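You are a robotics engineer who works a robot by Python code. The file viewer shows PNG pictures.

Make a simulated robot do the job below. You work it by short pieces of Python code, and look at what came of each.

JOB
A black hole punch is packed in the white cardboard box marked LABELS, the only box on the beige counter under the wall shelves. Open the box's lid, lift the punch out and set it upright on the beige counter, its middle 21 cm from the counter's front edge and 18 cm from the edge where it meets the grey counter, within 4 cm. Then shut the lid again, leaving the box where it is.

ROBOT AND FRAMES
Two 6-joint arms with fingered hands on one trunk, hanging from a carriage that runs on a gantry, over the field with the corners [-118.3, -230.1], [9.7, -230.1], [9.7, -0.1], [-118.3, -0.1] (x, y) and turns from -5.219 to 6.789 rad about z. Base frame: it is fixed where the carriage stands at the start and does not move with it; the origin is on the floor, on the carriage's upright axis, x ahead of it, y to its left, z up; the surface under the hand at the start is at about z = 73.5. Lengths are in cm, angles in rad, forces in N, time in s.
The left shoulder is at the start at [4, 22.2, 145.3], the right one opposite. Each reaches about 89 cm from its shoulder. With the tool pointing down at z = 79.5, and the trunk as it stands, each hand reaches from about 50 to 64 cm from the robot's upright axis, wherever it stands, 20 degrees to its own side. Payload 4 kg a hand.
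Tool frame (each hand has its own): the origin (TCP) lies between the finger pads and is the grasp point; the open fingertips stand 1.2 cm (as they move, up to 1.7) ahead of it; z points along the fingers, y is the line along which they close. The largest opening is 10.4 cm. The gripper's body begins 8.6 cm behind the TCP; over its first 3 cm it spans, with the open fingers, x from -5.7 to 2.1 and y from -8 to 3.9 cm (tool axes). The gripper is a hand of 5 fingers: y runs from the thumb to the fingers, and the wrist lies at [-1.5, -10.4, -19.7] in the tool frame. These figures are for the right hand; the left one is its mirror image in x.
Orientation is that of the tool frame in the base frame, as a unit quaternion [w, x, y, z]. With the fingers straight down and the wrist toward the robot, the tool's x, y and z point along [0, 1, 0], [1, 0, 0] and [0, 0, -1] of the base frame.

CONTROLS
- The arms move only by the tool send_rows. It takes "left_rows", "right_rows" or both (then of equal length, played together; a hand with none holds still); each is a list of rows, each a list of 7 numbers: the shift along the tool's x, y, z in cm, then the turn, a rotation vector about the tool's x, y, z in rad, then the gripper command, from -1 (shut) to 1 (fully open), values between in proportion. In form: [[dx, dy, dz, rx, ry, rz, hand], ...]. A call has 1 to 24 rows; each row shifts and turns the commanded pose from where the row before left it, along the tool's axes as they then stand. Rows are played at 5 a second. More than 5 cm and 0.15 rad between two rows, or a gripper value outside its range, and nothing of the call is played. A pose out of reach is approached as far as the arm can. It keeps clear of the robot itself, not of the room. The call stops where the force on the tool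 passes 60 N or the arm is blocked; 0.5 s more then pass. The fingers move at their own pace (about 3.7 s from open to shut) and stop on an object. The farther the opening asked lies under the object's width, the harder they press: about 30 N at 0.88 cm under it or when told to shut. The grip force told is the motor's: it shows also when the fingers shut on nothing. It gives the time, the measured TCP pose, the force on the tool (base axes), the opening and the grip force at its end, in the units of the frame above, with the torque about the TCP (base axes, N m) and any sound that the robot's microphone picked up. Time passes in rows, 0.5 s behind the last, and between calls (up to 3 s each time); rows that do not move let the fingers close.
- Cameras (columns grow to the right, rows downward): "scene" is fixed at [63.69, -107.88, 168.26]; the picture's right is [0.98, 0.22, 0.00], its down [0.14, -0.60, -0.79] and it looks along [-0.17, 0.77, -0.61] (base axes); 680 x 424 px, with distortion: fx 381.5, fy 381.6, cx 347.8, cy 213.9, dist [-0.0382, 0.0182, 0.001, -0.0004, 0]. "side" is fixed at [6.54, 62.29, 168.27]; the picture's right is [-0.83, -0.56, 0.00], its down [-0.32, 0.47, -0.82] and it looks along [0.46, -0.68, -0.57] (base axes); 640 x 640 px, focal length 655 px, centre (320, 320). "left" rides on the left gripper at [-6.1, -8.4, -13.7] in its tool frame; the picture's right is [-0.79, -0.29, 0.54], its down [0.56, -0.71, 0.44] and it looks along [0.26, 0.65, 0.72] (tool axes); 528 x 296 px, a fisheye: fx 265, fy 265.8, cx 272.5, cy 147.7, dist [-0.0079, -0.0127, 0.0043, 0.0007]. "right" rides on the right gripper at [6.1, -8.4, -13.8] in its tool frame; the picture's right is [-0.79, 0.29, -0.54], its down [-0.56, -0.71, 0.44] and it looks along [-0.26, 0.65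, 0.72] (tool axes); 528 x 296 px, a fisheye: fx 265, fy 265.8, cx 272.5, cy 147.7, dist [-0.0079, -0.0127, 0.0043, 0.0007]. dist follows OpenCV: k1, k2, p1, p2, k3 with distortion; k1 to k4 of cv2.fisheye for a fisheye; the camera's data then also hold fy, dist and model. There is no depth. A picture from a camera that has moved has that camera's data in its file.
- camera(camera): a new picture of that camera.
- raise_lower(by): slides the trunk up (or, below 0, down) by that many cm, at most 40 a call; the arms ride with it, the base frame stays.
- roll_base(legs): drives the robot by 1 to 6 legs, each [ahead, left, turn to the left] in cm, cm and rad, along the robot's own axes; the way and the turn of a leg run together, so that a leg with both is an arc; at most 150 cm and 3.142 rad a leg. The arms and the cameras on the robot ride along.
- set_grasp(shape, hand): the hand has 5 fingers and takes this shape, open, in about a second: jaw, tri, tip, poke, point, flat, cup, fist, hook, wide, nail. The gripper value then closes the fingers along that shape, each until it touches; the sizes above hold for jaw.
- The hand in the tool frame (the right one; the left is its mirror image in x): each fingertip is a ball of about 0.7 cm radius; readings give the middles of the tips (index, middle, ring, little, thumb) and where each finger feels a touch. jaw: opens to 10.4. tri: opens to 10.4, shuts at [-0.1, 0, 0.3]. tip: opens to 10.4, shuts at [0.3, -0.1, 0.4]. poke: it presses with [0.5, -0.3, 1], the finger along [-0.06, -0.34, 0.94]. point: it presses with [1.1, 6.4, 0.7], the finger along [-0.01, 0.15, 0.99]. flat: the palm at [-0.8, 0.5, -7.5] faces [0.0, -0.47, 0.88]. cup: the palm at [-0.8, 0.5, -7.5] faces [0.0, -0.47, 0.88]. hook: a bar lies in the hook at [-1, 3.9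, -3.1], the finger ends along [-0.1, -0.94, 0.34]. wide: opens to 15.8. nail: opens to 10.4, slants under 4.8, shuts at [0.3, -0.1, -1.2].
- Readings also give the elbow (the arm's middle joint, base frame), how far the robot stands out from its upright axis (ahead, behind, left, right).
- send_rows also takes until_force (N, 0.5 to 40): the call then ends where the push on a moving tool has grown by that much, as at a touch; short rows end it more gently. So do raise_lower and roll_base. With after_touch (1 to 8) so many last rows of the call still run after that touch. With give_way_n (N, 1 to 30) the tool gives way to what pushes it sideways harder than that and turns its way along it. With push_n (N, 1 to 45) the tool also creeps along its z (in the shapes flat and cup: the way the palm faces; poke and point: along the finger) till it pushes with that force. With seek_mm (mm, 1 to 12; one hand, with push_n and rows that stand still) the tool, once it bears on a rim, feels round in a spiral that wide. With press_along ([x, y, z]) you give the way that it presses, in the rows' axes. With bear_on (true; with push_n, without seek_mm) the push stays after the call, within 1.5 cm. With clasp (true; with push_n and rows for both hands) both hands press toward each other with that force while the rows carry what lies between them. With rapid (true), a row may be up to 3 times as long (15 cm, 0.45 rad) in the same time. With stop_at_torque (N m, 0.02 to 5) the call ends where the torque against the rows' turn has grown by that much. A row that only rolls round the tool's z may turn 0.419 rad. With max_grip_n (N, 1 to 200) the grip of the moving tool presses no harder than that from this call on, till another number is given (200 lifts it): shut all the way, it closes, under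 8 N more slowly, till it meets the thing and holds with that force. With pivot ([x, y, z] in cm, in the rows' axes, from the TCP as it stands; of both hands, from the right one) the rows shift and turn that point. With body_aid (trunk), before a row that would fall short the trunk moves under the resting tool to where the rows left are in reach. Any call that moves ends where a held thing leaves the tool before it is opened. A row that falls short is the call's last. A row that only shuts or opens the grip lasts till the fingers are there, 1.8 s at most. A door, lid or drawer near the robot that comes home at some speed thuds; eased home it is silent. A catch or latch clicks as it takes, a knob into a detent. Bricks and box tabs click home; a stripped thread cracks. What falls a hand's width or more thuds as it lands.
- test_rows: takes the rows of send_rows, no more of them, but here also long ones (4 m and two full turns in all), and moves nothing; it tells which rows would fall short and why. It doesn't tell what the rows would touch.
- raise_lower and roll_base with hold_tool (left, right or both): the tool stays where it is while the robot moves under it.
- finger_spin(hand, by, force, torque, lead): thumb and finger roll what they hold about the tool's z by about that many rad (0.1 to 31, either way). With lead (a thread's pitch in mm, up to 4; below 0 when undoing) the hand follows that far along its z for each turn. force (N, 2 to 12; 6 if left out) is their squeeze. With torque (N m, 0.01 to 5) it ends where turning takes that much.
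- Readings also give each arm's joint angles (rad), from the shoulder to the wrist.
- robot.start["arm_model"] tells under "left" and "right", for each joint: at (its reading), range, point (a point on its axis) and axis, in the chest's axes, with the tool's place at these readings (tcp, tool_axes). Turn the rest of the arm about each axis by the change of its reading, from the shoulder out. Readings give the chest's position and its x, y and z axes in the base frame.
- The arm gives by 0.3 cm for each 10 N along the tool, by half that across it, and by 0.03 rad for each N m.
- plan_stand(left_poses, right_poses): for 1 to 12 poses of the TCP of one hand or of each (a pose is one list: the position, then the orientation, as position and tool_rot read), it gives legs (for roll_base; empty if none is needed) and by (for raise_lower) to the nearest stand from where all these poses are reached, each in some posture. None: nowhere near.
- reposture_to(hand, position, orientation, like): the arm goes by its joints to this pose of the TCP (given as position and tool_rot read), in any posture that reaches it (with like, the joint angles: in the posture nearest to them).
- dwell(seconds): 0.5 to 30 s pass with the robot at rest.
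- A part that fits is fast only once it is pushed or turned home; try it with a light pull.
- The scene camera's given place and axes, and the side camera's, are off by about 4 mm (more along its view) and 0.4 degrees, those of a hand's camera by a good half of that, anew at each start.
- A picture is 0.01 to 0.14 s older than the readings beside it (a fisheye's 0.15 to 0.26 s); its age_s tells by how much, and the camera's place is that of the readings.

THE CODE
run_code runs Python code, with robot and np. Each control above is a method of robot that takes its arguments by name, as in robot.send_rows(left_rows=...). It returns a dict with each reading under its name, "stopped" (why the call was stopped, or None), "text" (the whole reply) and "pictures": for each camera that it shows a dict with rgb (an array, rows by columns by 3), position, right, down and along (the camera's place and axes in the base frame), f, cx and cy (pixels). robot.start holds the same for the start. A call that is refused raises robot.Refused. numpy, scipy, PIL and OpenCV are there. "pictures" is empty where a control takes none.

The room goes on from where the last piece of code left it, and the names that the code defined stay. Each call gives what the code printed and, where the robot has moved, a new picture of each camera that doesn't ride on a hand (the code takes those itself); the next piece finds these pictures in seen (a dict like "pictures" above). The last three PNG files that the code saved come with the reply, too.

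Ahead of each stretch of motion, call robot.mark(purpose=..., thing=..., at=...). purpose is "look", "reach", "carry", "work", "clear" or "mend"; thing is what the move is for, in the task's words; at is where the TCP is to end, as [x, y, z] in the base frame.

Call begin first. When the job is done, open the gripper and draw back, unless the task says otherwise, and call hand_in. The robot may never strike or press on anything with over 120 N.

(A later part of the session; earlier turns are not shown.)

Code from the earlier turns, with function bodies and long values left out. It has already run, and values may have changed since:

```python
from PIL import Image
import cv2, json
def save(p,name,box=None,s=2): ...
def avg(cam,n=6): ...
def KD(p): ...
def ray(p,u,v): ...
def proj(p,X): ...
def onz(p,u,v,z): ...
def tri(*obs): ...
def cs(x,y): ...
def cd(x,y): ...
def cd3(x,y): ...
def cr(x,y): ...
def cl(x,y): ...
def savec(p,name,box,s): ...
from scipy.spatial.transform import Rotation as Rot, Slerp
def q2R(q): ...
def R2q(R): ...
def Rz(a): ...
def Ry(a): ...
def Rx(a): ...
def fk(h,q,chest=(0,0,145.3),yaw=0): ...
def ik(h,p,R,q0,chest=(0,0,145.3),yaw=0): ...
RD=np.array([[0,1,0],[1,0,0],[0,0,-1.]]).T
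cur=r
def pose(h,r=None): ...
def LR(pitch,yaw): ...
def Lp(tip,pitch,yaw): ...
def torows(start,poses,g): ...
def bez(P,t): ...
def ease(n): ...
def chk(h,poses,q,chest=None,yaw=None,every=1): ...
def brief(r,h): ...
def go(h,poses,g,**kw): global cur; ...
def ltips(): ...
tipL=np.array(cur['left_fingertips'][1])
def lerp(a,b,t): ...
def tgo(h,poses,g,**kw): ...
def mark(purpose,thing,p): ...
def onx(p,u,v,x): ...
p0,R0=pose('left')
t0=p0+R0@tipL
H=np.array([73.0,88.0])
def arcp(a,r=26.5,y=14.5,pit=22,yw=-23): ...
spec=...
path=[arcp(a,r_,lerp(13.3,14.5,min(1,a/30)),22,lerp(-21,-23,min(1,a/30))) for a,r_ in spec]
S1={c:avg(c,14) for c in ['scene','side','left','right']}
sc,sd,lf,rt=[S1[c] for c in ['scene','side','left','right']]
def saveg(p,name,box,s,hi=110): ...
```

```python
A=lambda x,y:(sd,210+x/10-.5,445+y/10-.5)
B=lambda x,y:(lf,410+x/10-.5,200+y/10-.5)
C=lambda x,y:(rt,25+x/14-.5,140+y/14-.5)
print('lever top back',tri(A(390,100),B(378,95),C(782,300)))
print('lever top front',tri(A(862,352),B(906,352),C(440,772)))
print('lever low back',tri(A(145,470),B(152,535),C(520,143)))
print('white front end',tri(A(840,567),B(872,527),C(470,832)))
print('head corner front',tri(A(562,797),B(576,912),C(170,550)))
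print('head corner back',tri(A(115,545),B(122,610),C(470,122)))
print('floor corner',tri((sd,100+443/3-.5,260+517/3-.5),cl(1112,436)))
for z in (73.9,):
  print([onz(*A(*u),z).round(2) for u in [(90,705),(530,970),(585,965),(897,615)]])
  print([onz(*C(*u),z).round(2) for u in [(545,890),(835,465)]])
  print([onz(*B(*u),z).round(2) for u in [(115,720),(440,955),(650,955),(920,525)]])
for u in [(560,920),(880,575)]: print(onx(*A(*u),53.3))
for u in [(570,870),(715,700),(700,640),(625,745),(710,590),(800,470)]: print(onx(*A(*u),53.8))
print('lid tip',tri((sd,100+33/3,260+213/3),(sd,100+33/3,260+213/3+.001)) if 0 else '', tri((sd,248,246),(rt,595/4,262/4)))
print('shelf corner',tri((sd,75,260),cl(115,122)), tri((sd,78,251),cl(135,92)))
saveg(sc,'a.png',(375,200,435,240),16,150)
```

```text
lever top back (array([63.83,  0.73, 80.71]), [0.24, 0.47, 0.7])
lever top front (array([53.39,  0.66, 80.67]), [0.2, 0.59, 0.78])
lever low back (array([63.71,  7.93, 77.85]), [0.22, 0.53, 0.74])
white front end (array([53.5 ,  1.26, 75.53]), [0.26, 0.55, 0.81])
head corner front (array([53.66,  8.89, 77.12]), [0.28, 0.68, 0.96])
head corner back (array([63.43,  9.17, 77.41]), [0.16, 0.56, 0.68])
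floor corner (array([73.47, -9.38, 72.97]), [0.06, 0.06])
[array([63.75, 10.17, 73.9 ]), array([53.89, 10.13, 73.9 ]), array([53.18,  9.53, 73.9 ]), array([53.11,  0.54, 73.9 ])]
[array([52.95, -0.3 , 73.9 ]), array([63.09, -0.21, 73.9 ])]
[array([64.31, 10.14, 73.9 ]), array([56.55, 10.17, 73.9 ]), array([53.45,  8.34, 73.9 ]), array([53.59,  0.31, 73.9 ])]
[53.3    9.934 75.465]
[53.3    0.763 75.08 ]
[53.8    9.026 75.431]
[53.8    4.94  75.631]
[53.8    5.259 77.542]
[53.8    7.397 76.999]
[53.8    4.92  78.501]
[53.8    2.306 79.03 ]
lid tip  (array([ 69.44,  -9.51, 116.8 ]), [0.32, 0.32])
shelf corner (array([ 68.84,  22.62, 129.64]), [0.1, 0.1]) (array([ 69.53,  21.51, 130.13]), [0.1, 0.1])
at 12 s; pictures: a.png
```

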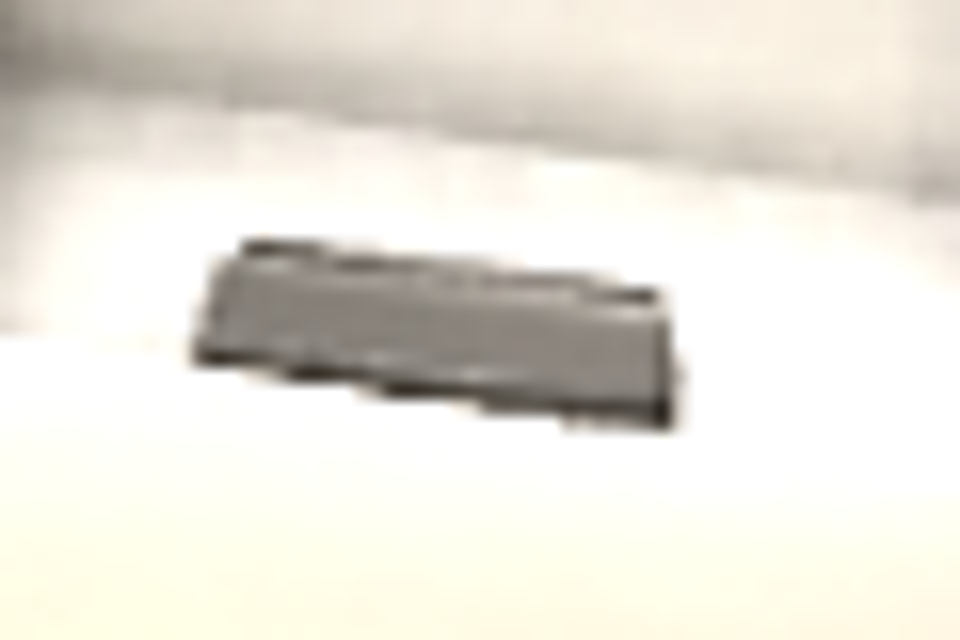

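```python
def RR(yaw,roll=0,pitch=0):
    # roll>0: wrist leans to the hand's right (-y); pitch>0: fingers forward
    return Rz(np.radians(yaw))@Rx(np.radians(roll))@Ry(-np.radians(pitch))@RD
qR=cur['right_joint angles']
import itertools
for name,q0 in (('flip',[0.5,0,0,0.9,-2.5,0.7,-2.8]),('norm',[0.5,-0.1,0,0.9,-0.3,-0.7,0.3]),('flip2',[0.5,0,0,0.9,2.5,0.7,-2.8]),('neg',[0.5,0,0,0.9,-2.5,-0.3,-2.8])):
  res=[]
  for bx,hd,cz,roll in itertools.product((0,9),(0,0.2,0.4),(125,135,145),(0,15)):
    q,e=ik('right',np.array([58.6,6.5,76.8]),RR(0,roll),q0,(bx,0,cz),hd)
    res.append((round(e,1),bx,hd,cz,roll,q.round(2)))
  res.sort(key=lambda a:a[0]);print(name)
  for a in res[:9]: print('  ',a)
save(sc,'a.png',(330,40,440,150),9);save(sd,'b.png',(335,30,485,185),7)
```

```text
flip
   (np.float64(1.1), 0, 0.4, 145, 15, array([ 0.4 ,  0.06,  0.  ,  0.54, -2.86,  0.25, -2.92]))
   (np.float64(2.4), 0, 0.2, 145, 15, array([ 0.67, -0.09,  0.  ,  0.03, -2.86,  0.01, -3.  ]))
   (np.float64(2.4), 0, 0.4, 135, 15, array([ 0.21,  0.12,  0.  ,  1.18, -2.86,  0.7 , -2.82]))
   (np.float64(2.4), 9, 0.4, 145, 15, array([ 0.07,  0.04,  0.  ,  0.99, -2.86,  0.35, -2.91]))
   (np.float64(2.8), 0, 0.4, 125, 15, array([ 0.2 ,  0.17,  0.  ,  1.54, -2.86,  1.04, -2.72]))
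   (np.float64(3.1), 0, 0.2, 135, 15, array([ 0.33, -0.06,  0.  ,  0.97, -2.86,  0.62, -3.  ]))
   (np.float64(3.3), 9, 0.2, 145, 15, array([ 0.2 , -0.1 ,  0.  ,  0.79, -2.86,  0.31, -3.  ]))
   (np.float64(3.4), 9, 0.4, 135, 15, array([-0.04,  0.09,  0.  ,  1.47, -2.86,  0.73, -2.81]))
   (np.float64(3.8), 0, 0.2, 125, 15, array([ 0.29, -0.04,  0.  ,  1.35, -2.86,  0.95, -2.99]))
norm
   (np.float64(0.0), 0, 0.2, 135, 0, array([ 0.4 , -0.4 ,  0.  ,  0.77, -0.85, -0.7 ,  0.78]))
   (np.float64(0.0), 0, 0.2, 135, 15, array([ 0.33, -0.35,  0.  ,  0.95, -0.42, -0.63,  0.54]))
   (np.float64(0.0), 0, 0.4, 125, 0, array([ 0.26, -0.34,  0.  ,  1.4 , -0.63, -1.1 ,  0.51]))
   (np.float64(0.0), 0, 0.4, 125, 15, array([ 0.19, -0.26,  0.  ,  1.54, -0.31, -1.05,  0.51]))
   (np.float64(0.0), 0, 0.4, 135, 0, array([ 0.27, -0.26,  0.  ,  1.05, -0.7 , -0.81,  0.75]))
   (np.float64(0.0), 0, 0.4, 135, 15, array([ 0.21, -0.2 ,  0.  ,  1.19, -0.34, -0.73,  0.63]))
   (np.float64(0.0), 0, 0.4, 145, 0, array([ 0.49, -0.17,  0.  ,  0.3 , -1.19, -0.43,  1.46]))
   (np.float64(0.0), 0, 0.4, 145, 15, array([ 0.38, -0.13,  0.  ,  0.5 , -0.74, -0.25,  1.16]))
   (np.float64(0.0), 9, 0, 145, 15, array([ 0.36, -0.37,  0.  ,  0.32, -1.48, -0.15,  1.53]))
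flip2
   (np.float64(0.0), 0, 0, 135, 0, array([ 0.52, -0.37,  0.  ,  0.75,  2.55,  0.7 , -2.72]))
   (np.float64(0.0), 0, 0.2, 125, 0, array([ 0.32, -0.28,  0.  ,  1.43,  2.72,  1.13, -2.88]))
   (np.float64(0.0), 0, 0.2, 135, 0, array([ 0.37, -0.23,  0.  ,  1.06,  2.68,  0.84, -2.72]))
   (np.float64(0.0), 0, 0.4, 125, 0, array([ 0.25, -0.06,  0.  ,  1.6 ,  2.84,  1.25, -2.74]))
   (np.float64(0.0), 0, 0.4, 135, 0, array([ 0.26, -0.05,  0.  ,  1.28,  2.79,  0.95, -2.63]))
   (np.float64(0.0), 0, 0.4, 145, 0, array([ 0.43, -0.04,  0.  ,  0.7 ,  2.62,  0.59, -2.37]))
   (np.float64(0.0), 9, 0, 145, 0, array([ 0.38, -0.38,  0.  ,  0.62,  2.29,  0.49, -2.45]))
   (np.float64(0.0), 9, 0.2, 135, 0, array([ 0.07, -0.32,  0.  ,  1.43,  2.63,  0.88, -2.82]))
   (np.float64(0.0), 9, 0.2, 145, 0, array([ 0.22, -0.25,  0.  ,  0.94,  2.49,  0.6 , -2.53]))
neg
   (np.float64(1.1), 0, 0.4, 145, 15, array([ 0.4 ,  0.06,  0.  ,  0.54, -2.86,  0.25, -2.92]))
   (np.float64(2.4), 0, 0.2, 145, 15, array([ 0.67, -0.09,  0.  ,  0.03, -2.86,  0.01, -3.  ]))
   (np.float64(2.4), 0, 0.4, 135, 15, array([ 0.21,  0.12,  0.  ,  1.18, -2.86,  0.7 , -2.82]))
   (np.float64(2.4), 9, 0.4, 145, 15, array([ 0.07,  0.04,  0.  ,  0.99, -2.86,  0.35, -2.91]))
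   (np.float64(2.8), 0, 0.4, 125, 15, array([ 0.2 ,  0.17,  0.  ,  1.54, -2.86,  1.04, -2.72]))
   (np.float64(3.1), 0, 0.2, 135, 15, array([ 0.33, -0.06,  0.  ,  0.97, -2.86,  0.62, -3.  ]))
   (np.float64(3.3), 9, 0.2, 145, 15, array([ 0.2 , -0.1 ,  0.  ,  0.79, -2.86,  0.31, -3.  ]))
   (np.float64(3.4), 9, 0.4, 135, 15, array([-0.04,  0.09,  0.  ,  1.47, -2.86,  0.73, -2.81]))
   (np.float64(3.8), 0, 0.2, 125, 15, array([ 0.29, -0.04,  0.  ,  1.35, -2.86,  0.95, -2.99]))
at 12 s; pictures: a.png, b.png
```

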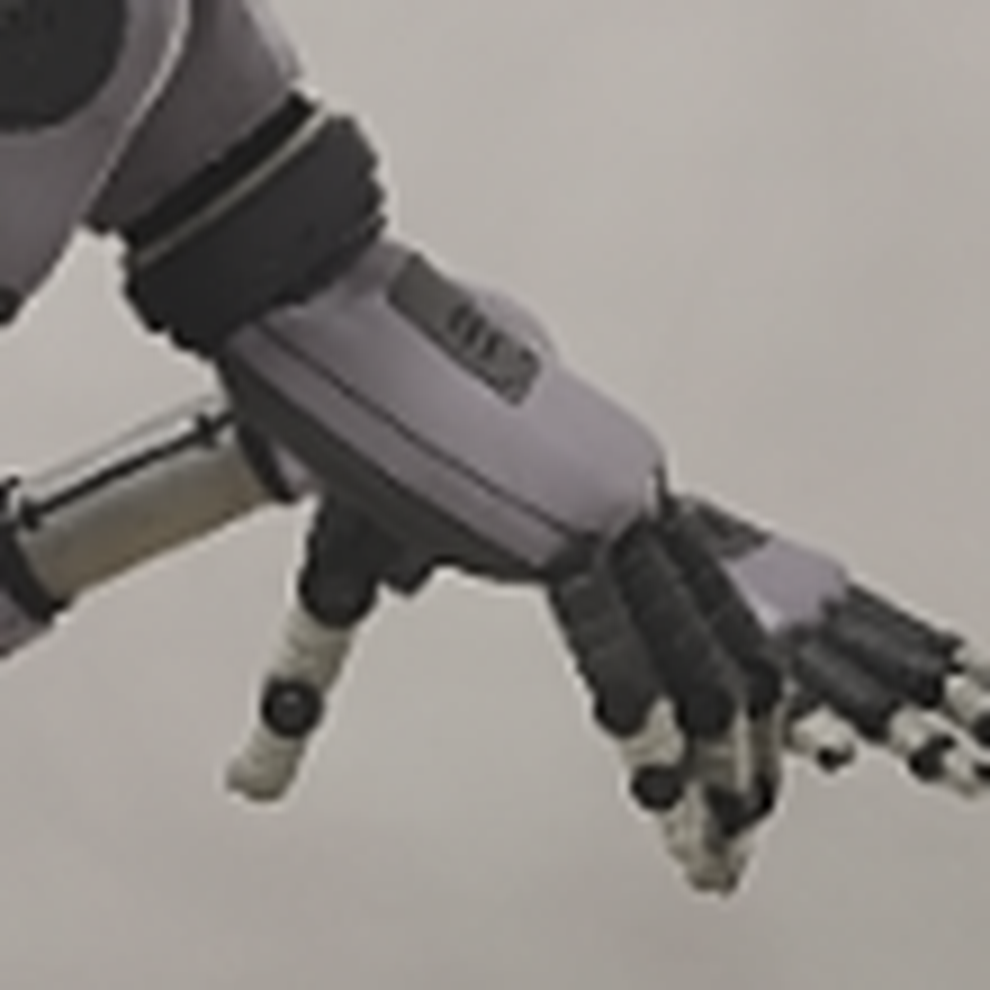

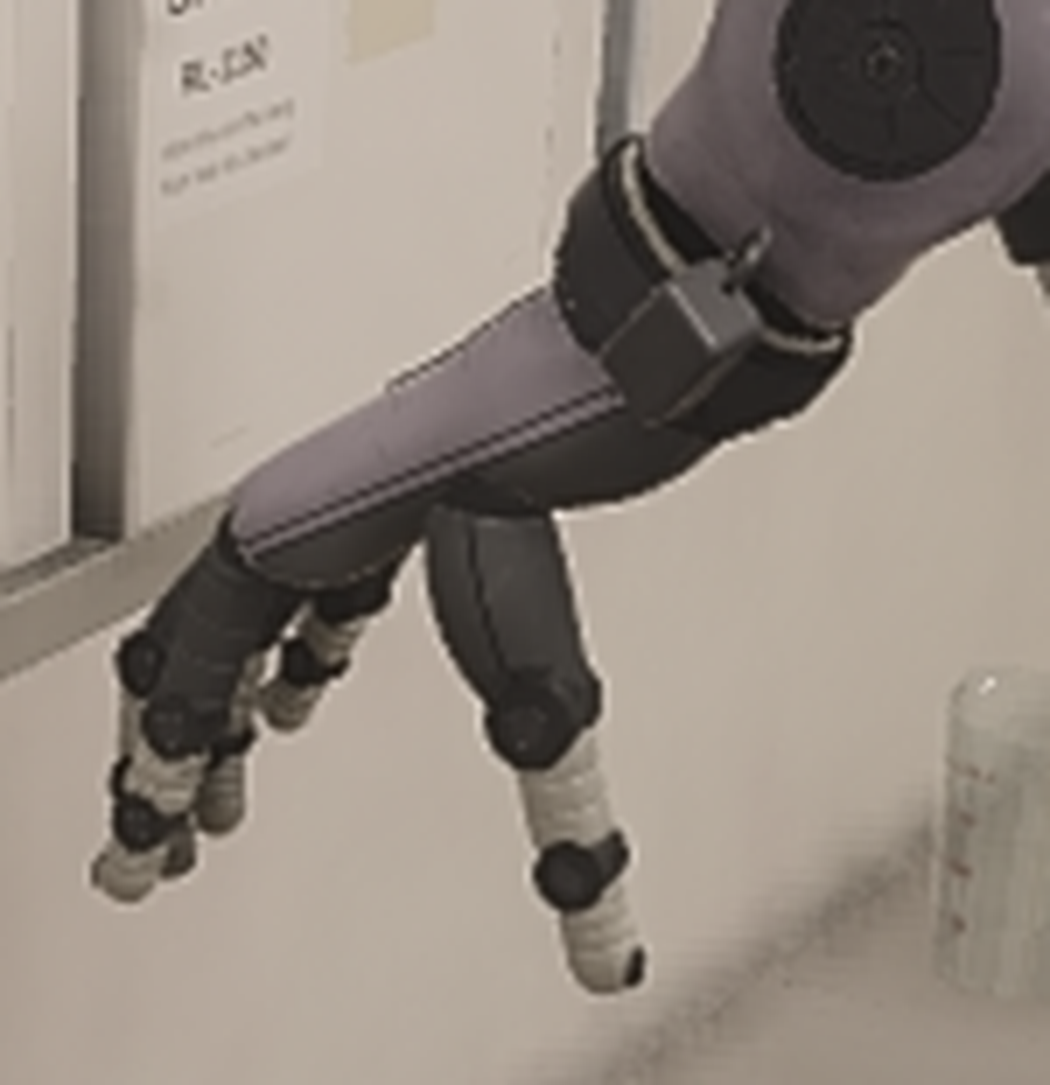

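```python
qLc=cur['left_joint angles']
G=np.array([58.6,6.3,76.8])
for bx,hd,cz,ly in [(4,0.2,140,-23),(6,0.2,145.3,-23),(6,0.25,145.3,-35),(6,0.35,145.3,-42),(6,0.42,145.3,-45),(9,0.42,145.3,-45),(3,0.42,140,-45),(6,0.5,145.3,-55)]:
    print('stand',bx,hd,cz,ly)
    q,e=ik('left',*arcp(83,26.4,14,22,ly),qLc,(bx,0,cz),hd);print('  L',q.round(2),round(e,2))
    q,e=ik('left',*arcp(45,26.4,14,22,ly),q,(bx,0,cz),hd);print('  L45',q.round(2),round(e,2))
    for name,q0 in (('norm',[0.5,-0.1,0,0.9,-0.3,-0.7,0.3]),('flip2',[0.5,0,0,0.9,2.5,0.7,-2.8])):
        q=q0
        for p,R in [(G,RD),(G+[0,0,8],RD),(G+[0,-3,16],RD),(np.array([48.4,-45,76.5]),RD if name=='norm' else RR(-90))]:
            q,e=ik('right',p,R,q,(bx,0,cz),hd);print('  ',name,p,q.round(2),round(e,2))
pl=lambda p,R:[float(x) for x in p]+R2q(R)
print(robot.plan_stand(left_poses=[pl(*pose('left'))],right_poses=[pl(G,RD),pl(G+[0,0,16],RD)])['text'])
print(robot.plan_stand(left_poses=[pl(G,RD),pl(G+[0,0,16],RD)])['text'])
```

```text
stand 4 0.2 140 -23
  L [ 0.34 -0.4   0.    1.83  0.18 -1.31 -0.61] 0.22
  L45 [-0.16 -0.4   0.    2.22  0.34 -1.29 -0.81] 0.8
   norm [58.6  6.3 76.8] [ 0.32 -0.38  0.    0.68 -1.02 -0.58  0.96] 0.0
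   norm [58.6  6.3 84.8] [ 0.28 -0.4   0.    1.08 -0.58 -0.81  0.46] 3.37
   norm [58.6  3.3 92.8] [ 0.26 -0.4   0.    1.45 -0.41 -1.13  0.23] 4.16
   norm [ 48.4 -45.   76.5] [-0.3   0.58  0.    1.37  0.52 -0.47  0.16] 0.0
   flip2 [58.6  6.3 76.8] [ 0.29 -0.23  0.    1.01  2.61  0.72 -2.65] 0.0
   flip2 [58.6  6.3 84.8] [ 0.21 -0.28  0.    1.37  2.68  0.96 -2.83] 0.0
   flip2 [58.6  3.3 92.8] [ 0.17 -0.27  0.    1.67  2.76  1.2  -2.96] 0.0
   flip2 [ 48.4 -45.   76.5] [ 0.03  0.48  0.    1.22  2.86  1.39 -1.35] 2.47
stand 6 0.2 145.3 -23
  L [ 0.22 -0.39  0.    1.82  0.21 -1.21 -0.67] 0.0
  L45 [-0.26 -0.39  0.    2.15  0.37 -1.13 -0.89] 0.0
   norm [58.6  6.3 76.8] [ 0.41 -0.32  0.    0.31 -1.43 -0.43  1.5 ] 0.0
   norm [58.6  6.3 84.8] [ 0.24 -0.4   0.    0.89 -0.85 -0.62  0.75] 1.95
   norm [58.6  3.3 92.8] [ 0.18 -0.4   0.    1.36 -0.46 -0.95  0.29] 3.67
   norm [ 48.4 -45.   76.5] [-0.23  0.5   0.    1.18  0.63 -0.35 -0.05] 0.0
   flip2 [58.6  6.3 76.8] [ 0.35 -0.23  0.    0.76  2.47  0.56 -2.45] 0.0
   flip2 [58.6  6.3 84.8] [ 0.18 -0.27  0.    1.23  2.64  0.82 -2.74] 0.0
   flip2 [58.6  3.3 92.8] [ 0.11 -0.26  0.    1.59  2.75  1.06 -2.92] 0.0
   flip2 [ 48.4 -45.   76.5] [ 0.05  0.45  0.    1.03  2.86  1.21 -1.31] 1.49
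stand 6 0.25 145.3 -35
  L [ 0.34 -0.27  0.    1.71  0.47 -1.33 -0.8 ] 0.0
  L45 [-0.13 -0.22  0.    2.07  0.59 -1.29 -0.94] 0.0
   norm [58.6  6.3 76.8] [ 0.36 -0.3   0.    0.43 -1.3  -0.46  1.38] 0.0
   norm [58.6  6.3 84.8] [ 0.19 -0.4   0.    0.98 -0.86 -0.68  0.75] 0.66
   norm [58.6  3.3 92.8] [ 0.14 -0.4   0.    1.4  -0.54 -0.96  0.35] 2.43
   norm [ 48.4 -45.   76.5] [-0.3   0.53  0.    1.19  0.6  -0.3   0.04] 0.0
   flip2 [58.6  6.3 76.8] [ 0.31 -0.19  0.    0.83  2.51  0.59 -2.46] 0.0
   flip2 [58.6  6.3 84.8] [ 0.16 -0.23  0.    1.28  2.66  0.84 -2.72] 0.0
   flip2 [58.6  3.3 92.8] [ 0.09 -0.21  0.    1.62  2.77  1.09 -2.87] 0.0
   flip2 [ 48.4 -45.   76.5] [ 0.01  0.47  0.    1.04  2.86  1.22 -1.25] 2.16
stand 6 0.35 145.3 -42
  L [ 0.47 -0.31  0.    1.51  0.57 -1.4  -0.95] 0.0
  L45 [ 0.   -0.24  0.    1.94  0.66 -1.44 -1.06] 0.0
   norm [58.6  6.3 76.8] [ 0.27 -0.26  0.    0.61 -1.13 -0.5   1.26] 0.0
   norm [58.6  6.3 84.8] [ 0.14 -0.36  0.    1.1  -0.82 -0.74  0.77] 0.0
   norm [58.6  3.3 92.8] [ 0.07 -0.4   0.    1.49 -0.67 -0.97  0.47] 0.0
   norm [ 48.4 -45.   76.5] [-0.42  0.57  0.    1.18  0.49 -0.2   0.28] 0.0
   flip2 [58.6  6.3 76.8] [ 0.24 -0.12  0.    0.96  2.59  0.65 -2.45] 0.0
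   flip2 [58.6  6.3 84.8] [ 0.12 -0.15  0.    1.37  2.71  0.9  -2.65] 0.0
   flip2 [58.6  3.3 92.8] [ 0.06 -0.1   0.    1.69  2.82  1.14 -2.78] 0.0
   flip2 [ 48.4 -45.   76.5] [-0.09  0.51  0.    1.07  2.86  1.24 -1.12] 3.47
stand 6 0.42 145.3 -45
  L [ 0.54 -0.35  0.    1.38  0.59 -1.41 -1.03] 0.0
  L45 [ 0.07 -0.29  0.    1.84  0.66 -1.51 -1.14] 0.0
   norm [58.6  6.3 76.8] [ 0.22 -0.23  0.    0.71 -1.03 -0.54  1.21] 0.0
   norm [58.6  6.3 84.8] [ 0.1  -0.31  0.    1.17 -0.78 -0.78  0.79] 0.0
   norm [58.6  3.3 92.8] [ 0.04 -0.34  0.    1.55 -0.64 -1.01  0.51] 0.0
   norm [ 48.4 -45.   76.5] [-0.5   0.58  0.    1.15  0.31 -0.1   0.54] 0.0
   flip2 [58.6  6.3 76.8] [ 0.19 -0.07  0.    1.04  2.63  0.68 -2.42] 0.0
   flip2 [58.6  6.3 84.8] [ 0.09 -0.08  0.    1.42  2.74  0.93 -2.59] 0.0
   flip2 [58.6  3.3 92.8] [ 0.03 -0.02  0.    1.74  2.85  1.18 -2.7 ] 0.0
   flip2 [ 48.4 -45.   76.5] [-0.16  0.53  0.    1.08  2.86  1.23 -1.03] 4.36
stand 9 0.42 145.3 -45
  L [ 0.45 -0.36  0.    1.53  0.58 -1.48 -1.02] 0.0
  L45 [-0.   -0.28  0.    1.94  0.68 -1.54 -1.14] 0.0
   norm [58.6  6.3 76.8] [ 0.13 -0.26  0.    0.83 -1.05 -0.56  1.19] 0.0
   norm [58.6  6.3 84.8] [ 0.02 -0.35  0.    1.25 -0.82 -0.77  0.78] 0.0
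   norm [58.6  3.3 92.8] [-0.04 -0.4   0.    1.62 -0.68 -0.99  0.49] 0.0
   norm [ 48.4 -45.   76.5] [-0.57  0.56  0.    1.11 -0.08 -0.    0.94] 0.17
   flip2 [58.6  6.3 76.8] [ 0.1  -0.1   0.    1.15  2.61  0.7  -2.43] 0.0
   flip2 [58.6  6.3 84.8] [ 0.   -0.12  0.    1.51  2.71  0.94 -2.6 ] 0.0
   flip2 [58.6  3.3 92.8] [-0.05 -0.07  0.    1.83  2.82  1.18 -2.71] 0.0
   flip2 [ 48.4 -45.   76.5] [-0.26  0.53  0.    1.19  2.86  1.25 -0.98] 4.43
stand 3 0.42 140 -45
  L [ 0.67 -0.36  0.    1.32  0.57 -1.44 -0.96] 0.0
  L45 [ 0.18 -0.35  0.    1.86  0.6  -1.6  -1.05] 0.0
   norm [58.6  6.3 76.8] [ 0.22 -0.25  0.    0.94 -0.8  -0.69  0.91] 0.0
   norm [58.6  6.3 84.8] [ 0.16 -0.31  0.    1.3  -0.68 -0.92  0.65] 0.0
   norm [58.6  3.3 92.8] [ 0.14 -0.33  0.    1.62 -0.59 -1.16  0.44] 0.0
   norm [ 48.4 -45.   76.5] [-0.59  0.7   0.    1.33  0.2  -0.2   0.79] 0.0
   flip2 [58.6  6.3 76.8] [ 0.2  -0.05  0.    1.2   2.74  0.83 -2.54] 0.0
   flip2 [58.6  6.3 84.8] [ 0.15 -0.06  0.    1.52  2.8   1.08 -2.66] 0.0
   flip2 [58.6  3.3 92.8] [ 0.13 -0.    0.    1.8   2.86  1.33 -2.73] 0.43
   flip2 [ 48.4 -45.   76.5] [-0.15  0.57  0.    1.24  2.86  1.41 -1.08] 5.66
stand 6 0.5 145.3 -55
  L [ 0.75 -0.34  0.    1.02  0.72 -1.45 -1.22] 0.0
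  L45 [ 0.24 -0.3   0.    1.63  0.72 -1.64 -1.27] 0.0
   norm [58.6  6.3 76.8] [ 0.16 -0.18  0.    0.81 -0.95 -0.58  1.19] 0.0
   norm [58.6  6.3 84.8] [ 0.06 -0.25  0.    1.25 -0.73 -0.82  0.82] 0.0
   norm [58.6  3.3 92.8] [-0.   -0.27  0.    1.61 -0.6  -1.05  0.57] 0.0
   norm [ 48.4 -45.   76.5] [-0.57  0.59  0.    1.06  0.04  0.02  0.91] 0.53
   flip2 [58.6  6.3 76.8] [ 0.14 -0.01  0.    1.11  2.67  0.72 -2.37] 0.0
   flip2 [58.6  6.3 84.8] [ 0.05 -0.01  0.    1.48  2.77  0.97 -2.52] 0.0
   flip2 [58.6  3.3 92.8] [-0.01  0.06  0.    1.79  2.86  1.22 -2.6 ] 0.36
   flip2 [ 48.4 -45.   76.5] [-0.24  0.55  0.    1.09  2.86  1.22 -0.91] 5.32
legs: [[0.0, -7.5, 0.0], [0.0, 0.0, 0.524]]
by: -20.0
legs: [[0.0, -15.0, 0.0]]
by: -20.0
at 12 s; pictures: scene, side
```

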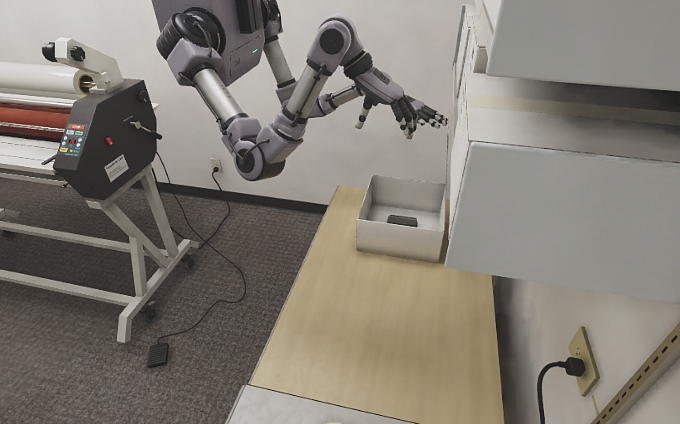

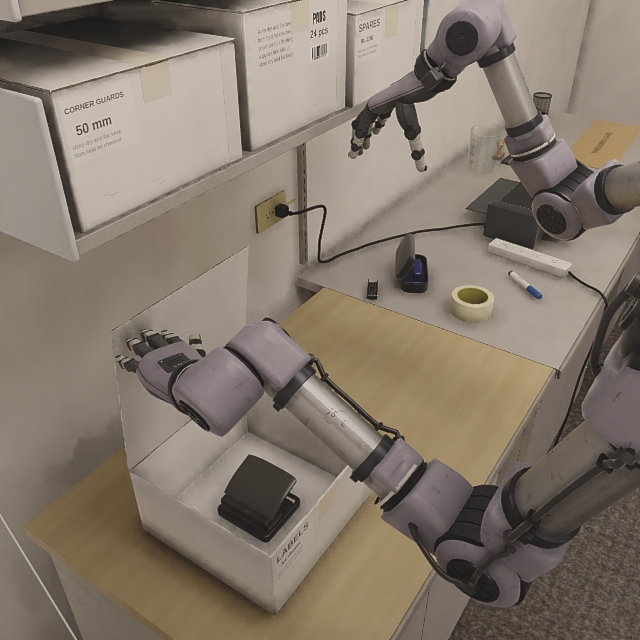

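```python
def lidang(sd,lo=0,hi=130,ys=np.linspace(-8,8,17)):
    # angle at which the lid's brown free edge best matches the side picture
    g=cv2.GaussianBlur(np.asarray(sd['rgb'],np.float32).mean(2),(0,0),0.6);g=cv2.GaussianBlur(g,(0,0),2.5)-g
    from scipy.ndimage import map_coordinates
    An=np.arange(lo,hi,0.05);s=[]
    for a in np.radians(An):
        uv=proj(sd,[(73-29*np.cos(a),y,88+29*np.sin(a)) for y in ys])
        s.append(np.median(map_coordinates(g,[uv[:,1],uv[:,0]],order=1)))
    i=np.argmax(s);return round(An[i],2),round(float(s[i]),1)
print(lidang(sd,60,100))
p0,R0=pose('left')
path=[(p0+np.array([-d,0,-d*.15]),R0) for d in (0.4,1.1,2.0)]
mark('clear',"box's lid",path[-1][0])
tgo('left',path,1)
sd=avg('side',6);print(lidang(sd,60,100))
rt=avg('right',6);save(rt,'r.png',(0,0,240,296),4)
```

```text
(np.float64(84.3), 14.3)
t 13.4 stopped None
  left_position [58.17, 17.18, 108.14]
  left_tool_rot [0.159, 0.819, 0.541, 0.109]
  left_force [-0.1, 0.0, 1.3]
  left_torque [0.0, 0.01, 0.0]
  left_finger_gap 0.01
  left_grip_force 0.0
  left_shape flat
  left_fingertips [[-1.49, 9.32, -2.09], [1.0, 10.56, -1.93], [3.55, 9.75, -2.43], [5.86, 7.26, -3.17], [-4.13, 5.67, -4.71]]
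  left_joint angles [0.19, -0.103, 0.0, 1.89, 0.3, -1.124, -0.429]
  left_elbow [13.36, 18.67, 112.51]
  left joints allow a turn about the tool's z of [1.745, -0.175]
  chest position [-0.06, -0.12, 145.32]
(np.float64(84.3), 14.7)
at 13 s; pictures: scene, side, r.png
```

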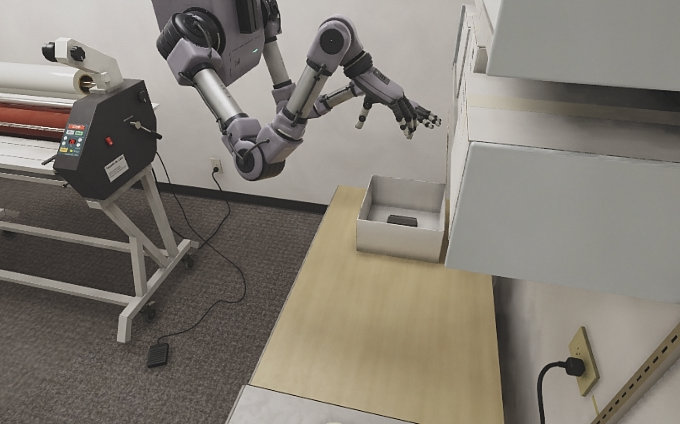

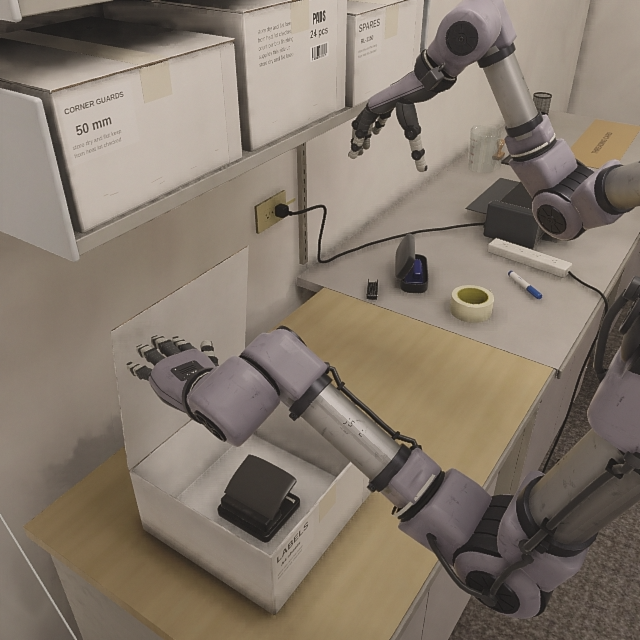

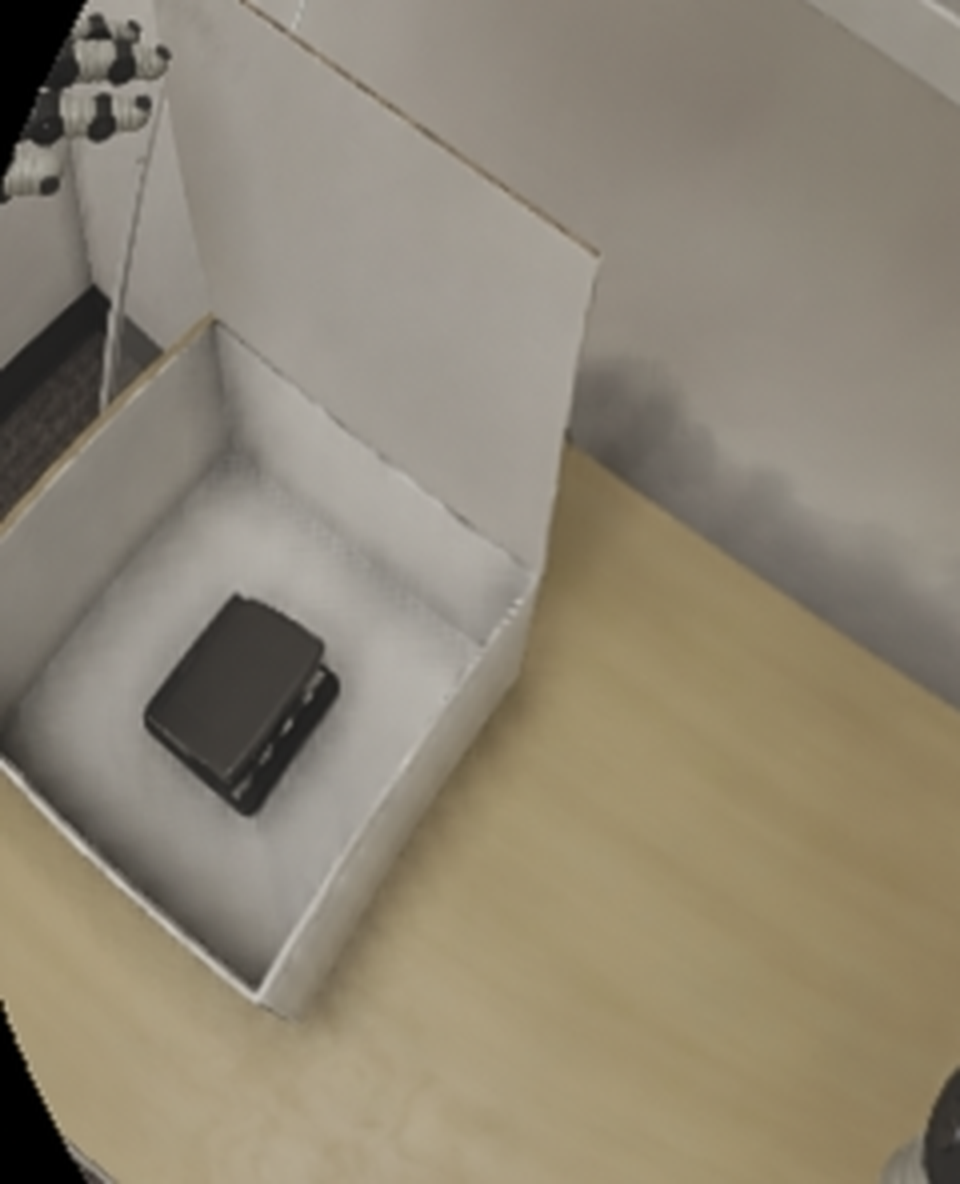

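```python
G=np.array([58.6,6.6,76.7])
for cz in (135.3,133.3):
  for p,by in [(G,-15),(G+[0,0,16],-15),(np.array([48.4,-44.6,92]),-66),(np.array([48.4,-44.6,76.3]),-66)]:
    print(cz,p,ik('left',p,RD,cur['left_joint angles'],(0,by,cz)))
a=lidang(seen['side'],60,100);print(a)
assert a[0]>83.5
mark('reach','hole punch',G)
cur=robot.set_grasp(shape='wide',hand='left');brief(cur,'left')
cur=robot.roll_base(legs=[[0,-14,0]]);brief(cur,'left');print(ltips())
a=lidang(avg('side',2),60,100);print(a)
assert ltips()[:,0].max()<68
cur=robot.raise_lower(by=-11);brief(cur,'left');print(ltips())
lf=avg('left',6);save(lf,'l.png',s=2.5)
```

```text
135.3 [58.6  6.6 76.7] (array([ 0.325, -0.106,  0.   ,  1.091, -0.144, -0.773,  0.07 ]), np.float64(2.8623092079065683e-11))
135.3 [58.6  6.6 92.7] (array([ 0.341, -0.149,  0.   ,  1.594, -0.148, -1.289, -0.004]), np.float64(1.488043260423511e-14))
135.3 [ 48.4 -44.6  92. ] (array([ 0.061, -0.219,  0.   ,  1.945, -0.187, -1.353, -0.082]), np.float64(1.3856829710305519e-10))
135.3 [ 48.4 -44.6  76.3] (array([ 0.008, -0.142,  0.   ,  1.487, -0.152, -0.85 ,  0.016]), np.float64(2.0672569525058927e-14))
133.3 [58.6  6.6 76.7] (array([ 0.312, -0.111,  0.   ,  1.177, -0.141, -0.846,  0.057]), np.float64(7.251712191493825e-13))
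133.3 [58.6  6.6 92.7] (array([ 0.36 , -0.155,  0.   ,  1.634, -0.152, -1.347, -0.01 ]), np.float64(2.1553357772570535e-14))
133.3 [ 48.4 -44.6  92. ] (array([ 0.085, -0.23 ,  0.   ,  1.987, -0.197, -1.416, -0.093]), np.float64(3.529660682295183e-14))
133.3 [ 48.4 -44.6  76.3] (array([ 0.002, -0.15 ,  0.   ,  1.56 , -0.152, -0.916,  0.002]), np.float64(2.1831145824773223e-14))
(np.float64(84.25), 15.0)
t 14.3 stopped None
  left_position [58.2, 17.2, 108.15]
  left_tool_rot [0.159, 0.819, 0.54, 0.109]
  left_force [0.1, 0.8, 0.1]
  left_torque [0.02, -0.02, -0.03]
  left_finger_gap 14.78
  left_grip_force 0.1
  left_shape wide
  left_fingertips [[-1.38, 8.53, -1.64], [0.98, 8.85, -1.62], [3.37, 8.79, -2.06], [6.03, 7.61, -3.79], [-0.81, -7.71, -0.84]]
  left_joint angles [0.19, -0.101, 0.0, 1.89, 0.3, -1.124, -0.429]
  left_elbow [13.52, 18.67, 112.29]
  chest position [-0.06, -0.11, 145.32]
t 16.0 stopped None
  left_position [58.26, 3.15, 108.24]
  left_tool_rot [0.159, 0.819, 0.54, 0.109]
  left_force [-0.1, 1.1, -0.4]
  left_torque [0.0, -0.02, 0.04]
  left_finger_gap 15.76
  left_grip_force 0.0
  left_shape wide
  left_fingertips [[-1.38, 8.53, -1.64], [0.98, 8.58, -1.58], [3.43, 8.52, -1.99], [5.99, 7.8, -4.01], [0.02, -8.55, -1.52]]
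  left_joint angles [0.19, -0.101, 0.0, 1.89, 0.3, -1.126, -0.428]
  left_elbow [13.55, 4.97, 112.38]
  chest position [0.04, -13.97, 145.33]
[[ 64.396  -1.006 112.976]
 [ 65.386   1.137 112.955]
 [ 66.154   3.471 113.329]
 [ 65.839   6.377 114.944]
 [ 50.465   6.514 106.412]]
(np.float64(84.35), 13.1)
t 17.9 stopped None
  left_position [58.15, 3.22, 97.25]
  left_tool_rot [0.159, 0.819, 0.54, 0.109]
  left_force [-0.5, 0.6, -0.4]
  left_torque [-0.02, -0.01, -0.02]
  left_finger_gap 15.77
  left_grip_force 0.0
  left_shape wide
  left_fingertips [[-1.38, 8.53, -1.64], [0.98, 8.58, -1.58], [3.43, 8.52, -1.99], [5.99, 7.8, -4.01], [0.02, -8.55, -1.52]]
  left_joint angles [0.192, -0.101, 0.0, 1.89, 0.3, -1.126, -0.428]
  left_elbow [13.85, 4.92, 101.5]
  chest position [0.0, -13.93, 134.32]
[[ 64.286  -0.936 101.986]
 [ 65.276   1.207 101.965]
 [ 66.044   3.541 102.339]
 [ 65.729   6.447 103.954]
 [ 50.355   6.584  95.422]]
at 18 s; pictures: scene, side, l.png
```

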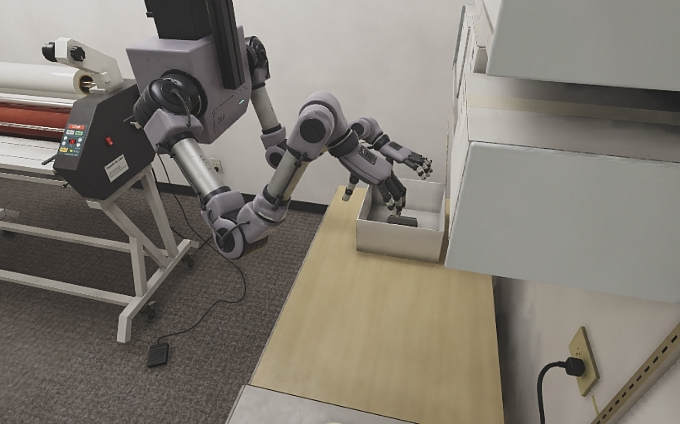

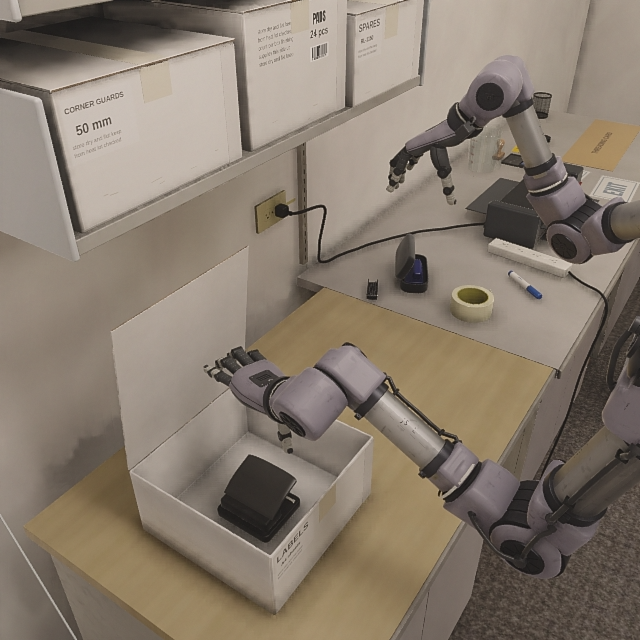

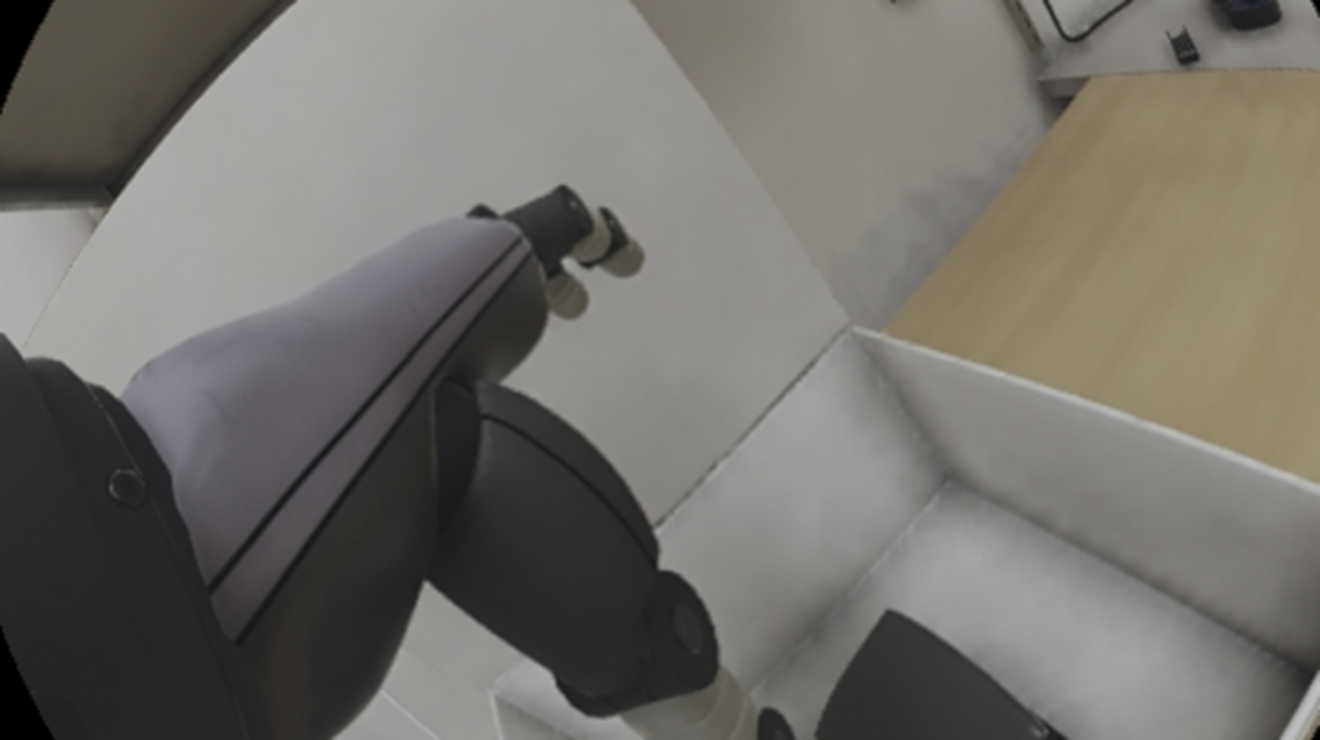

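```python
def slerp(Ra,Rb,t): return Ra@Rot.from_rotvec(Rot.from_matrix(Ra.T@Rb).as_rotvec()*t).as_matrix()
p0,R0=pose('left');E=G+[0,0,3.5]
path=[(bez([p0,(58.6,6.2,93),(58.6,6.6,87),E],t),slerp(R0,RD,1-(1-min(1,t/0.85))**1.3)) for t in ease(9)]
print(np.linalg.norm(np.array(torows(pose('left'),path,1))[:,3:6],axis=1).max())
chk('left',path,cur['left_joint angles'],every=2)
mark('reach','hole punch',G)
tgo('left',path,0.7);print(ltips())
lf=avg('left',8);saveg(lf,'l.png',(200,40,528,296),4,170)
sd=avg('side',6);saveg(sd,'s.png',(170,380,390,580),5,170);print(lidang(sd,60,100))
```

```text
0.10268524371051896
0 [58.2  3.7 96.5] [ 0.2  -0.11  0.    1.87  0.25 -1.13 -0.39] 0.0 el [ 14.   5. 101.] wr [ 43.  11. 111.]
2 [58.4  5.2 93.2] [ 0.23 -0.13  0.    1.75  0.09 -1.14 -0.26] 0.0 el [ 15.   4. 102.] wr [ 45.  10. 110.]
4 [58.6  6.2 88.4] [ 0.27 -0.15  0.    1.57 -0.07 -1.11 -0.1 ] 0.0 el [ 16.   3. 102.] wr [ 47.   9. 107.]
6 [58.6  6.6 83.4] [ 0.3  -0.15  0.    1.37 -0.17 -1.03  0.03] 0.0 el [ 17.   3. 103.] wr [ 48.   8. 103.]
8 [58.6  6.6 80.2] [ 0.3  -0.14  0.    1.27 -0.17 -0.93  0.05] 0.0 el [ 17.   4. 103.] wr [ 48.   8. 100.]
t 20.2 stopped None
  left_position [58.48, 6.46, 80.24]
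  left_tool_rot [0.002, 0.708, 0.706, 0.0]
  left_force [0.4, 0.2, -0.9]
  left_torque [-0.01, -0.02, 0.02]
  left_finger_gap 13.49
  left_grip_force 0.0
  left_shape wide
  left_fingertips [[-1.37, 7.31, -0.59], [1.02, 7.35, -0.49], [3.24, 7.47, -0.83], [5.81, 6.73, -2.77], [0.0, -7.48, -0.55]]
  left_joint angles [0.3, -0.138, 0.0, 1.269, -0.159, -0.923, 0.049]
  left_elbow [17.06, 3.73, 102.62]
  left joints allow a turn about the tool's z of [1.571, -0.175]
  chest position [0.0, -13.93, 134.32]
[[65.784  5.071 80.855]
 [65.831  7.461 80.748]
 [65.957  9.681 81.082]
 [65.219 12.259 83.013]
 [50.999  6.483 80.769]]
(np.float64(84.4), 14.0)
at 20 s; pictures: scene, side, l.png, s.png
```

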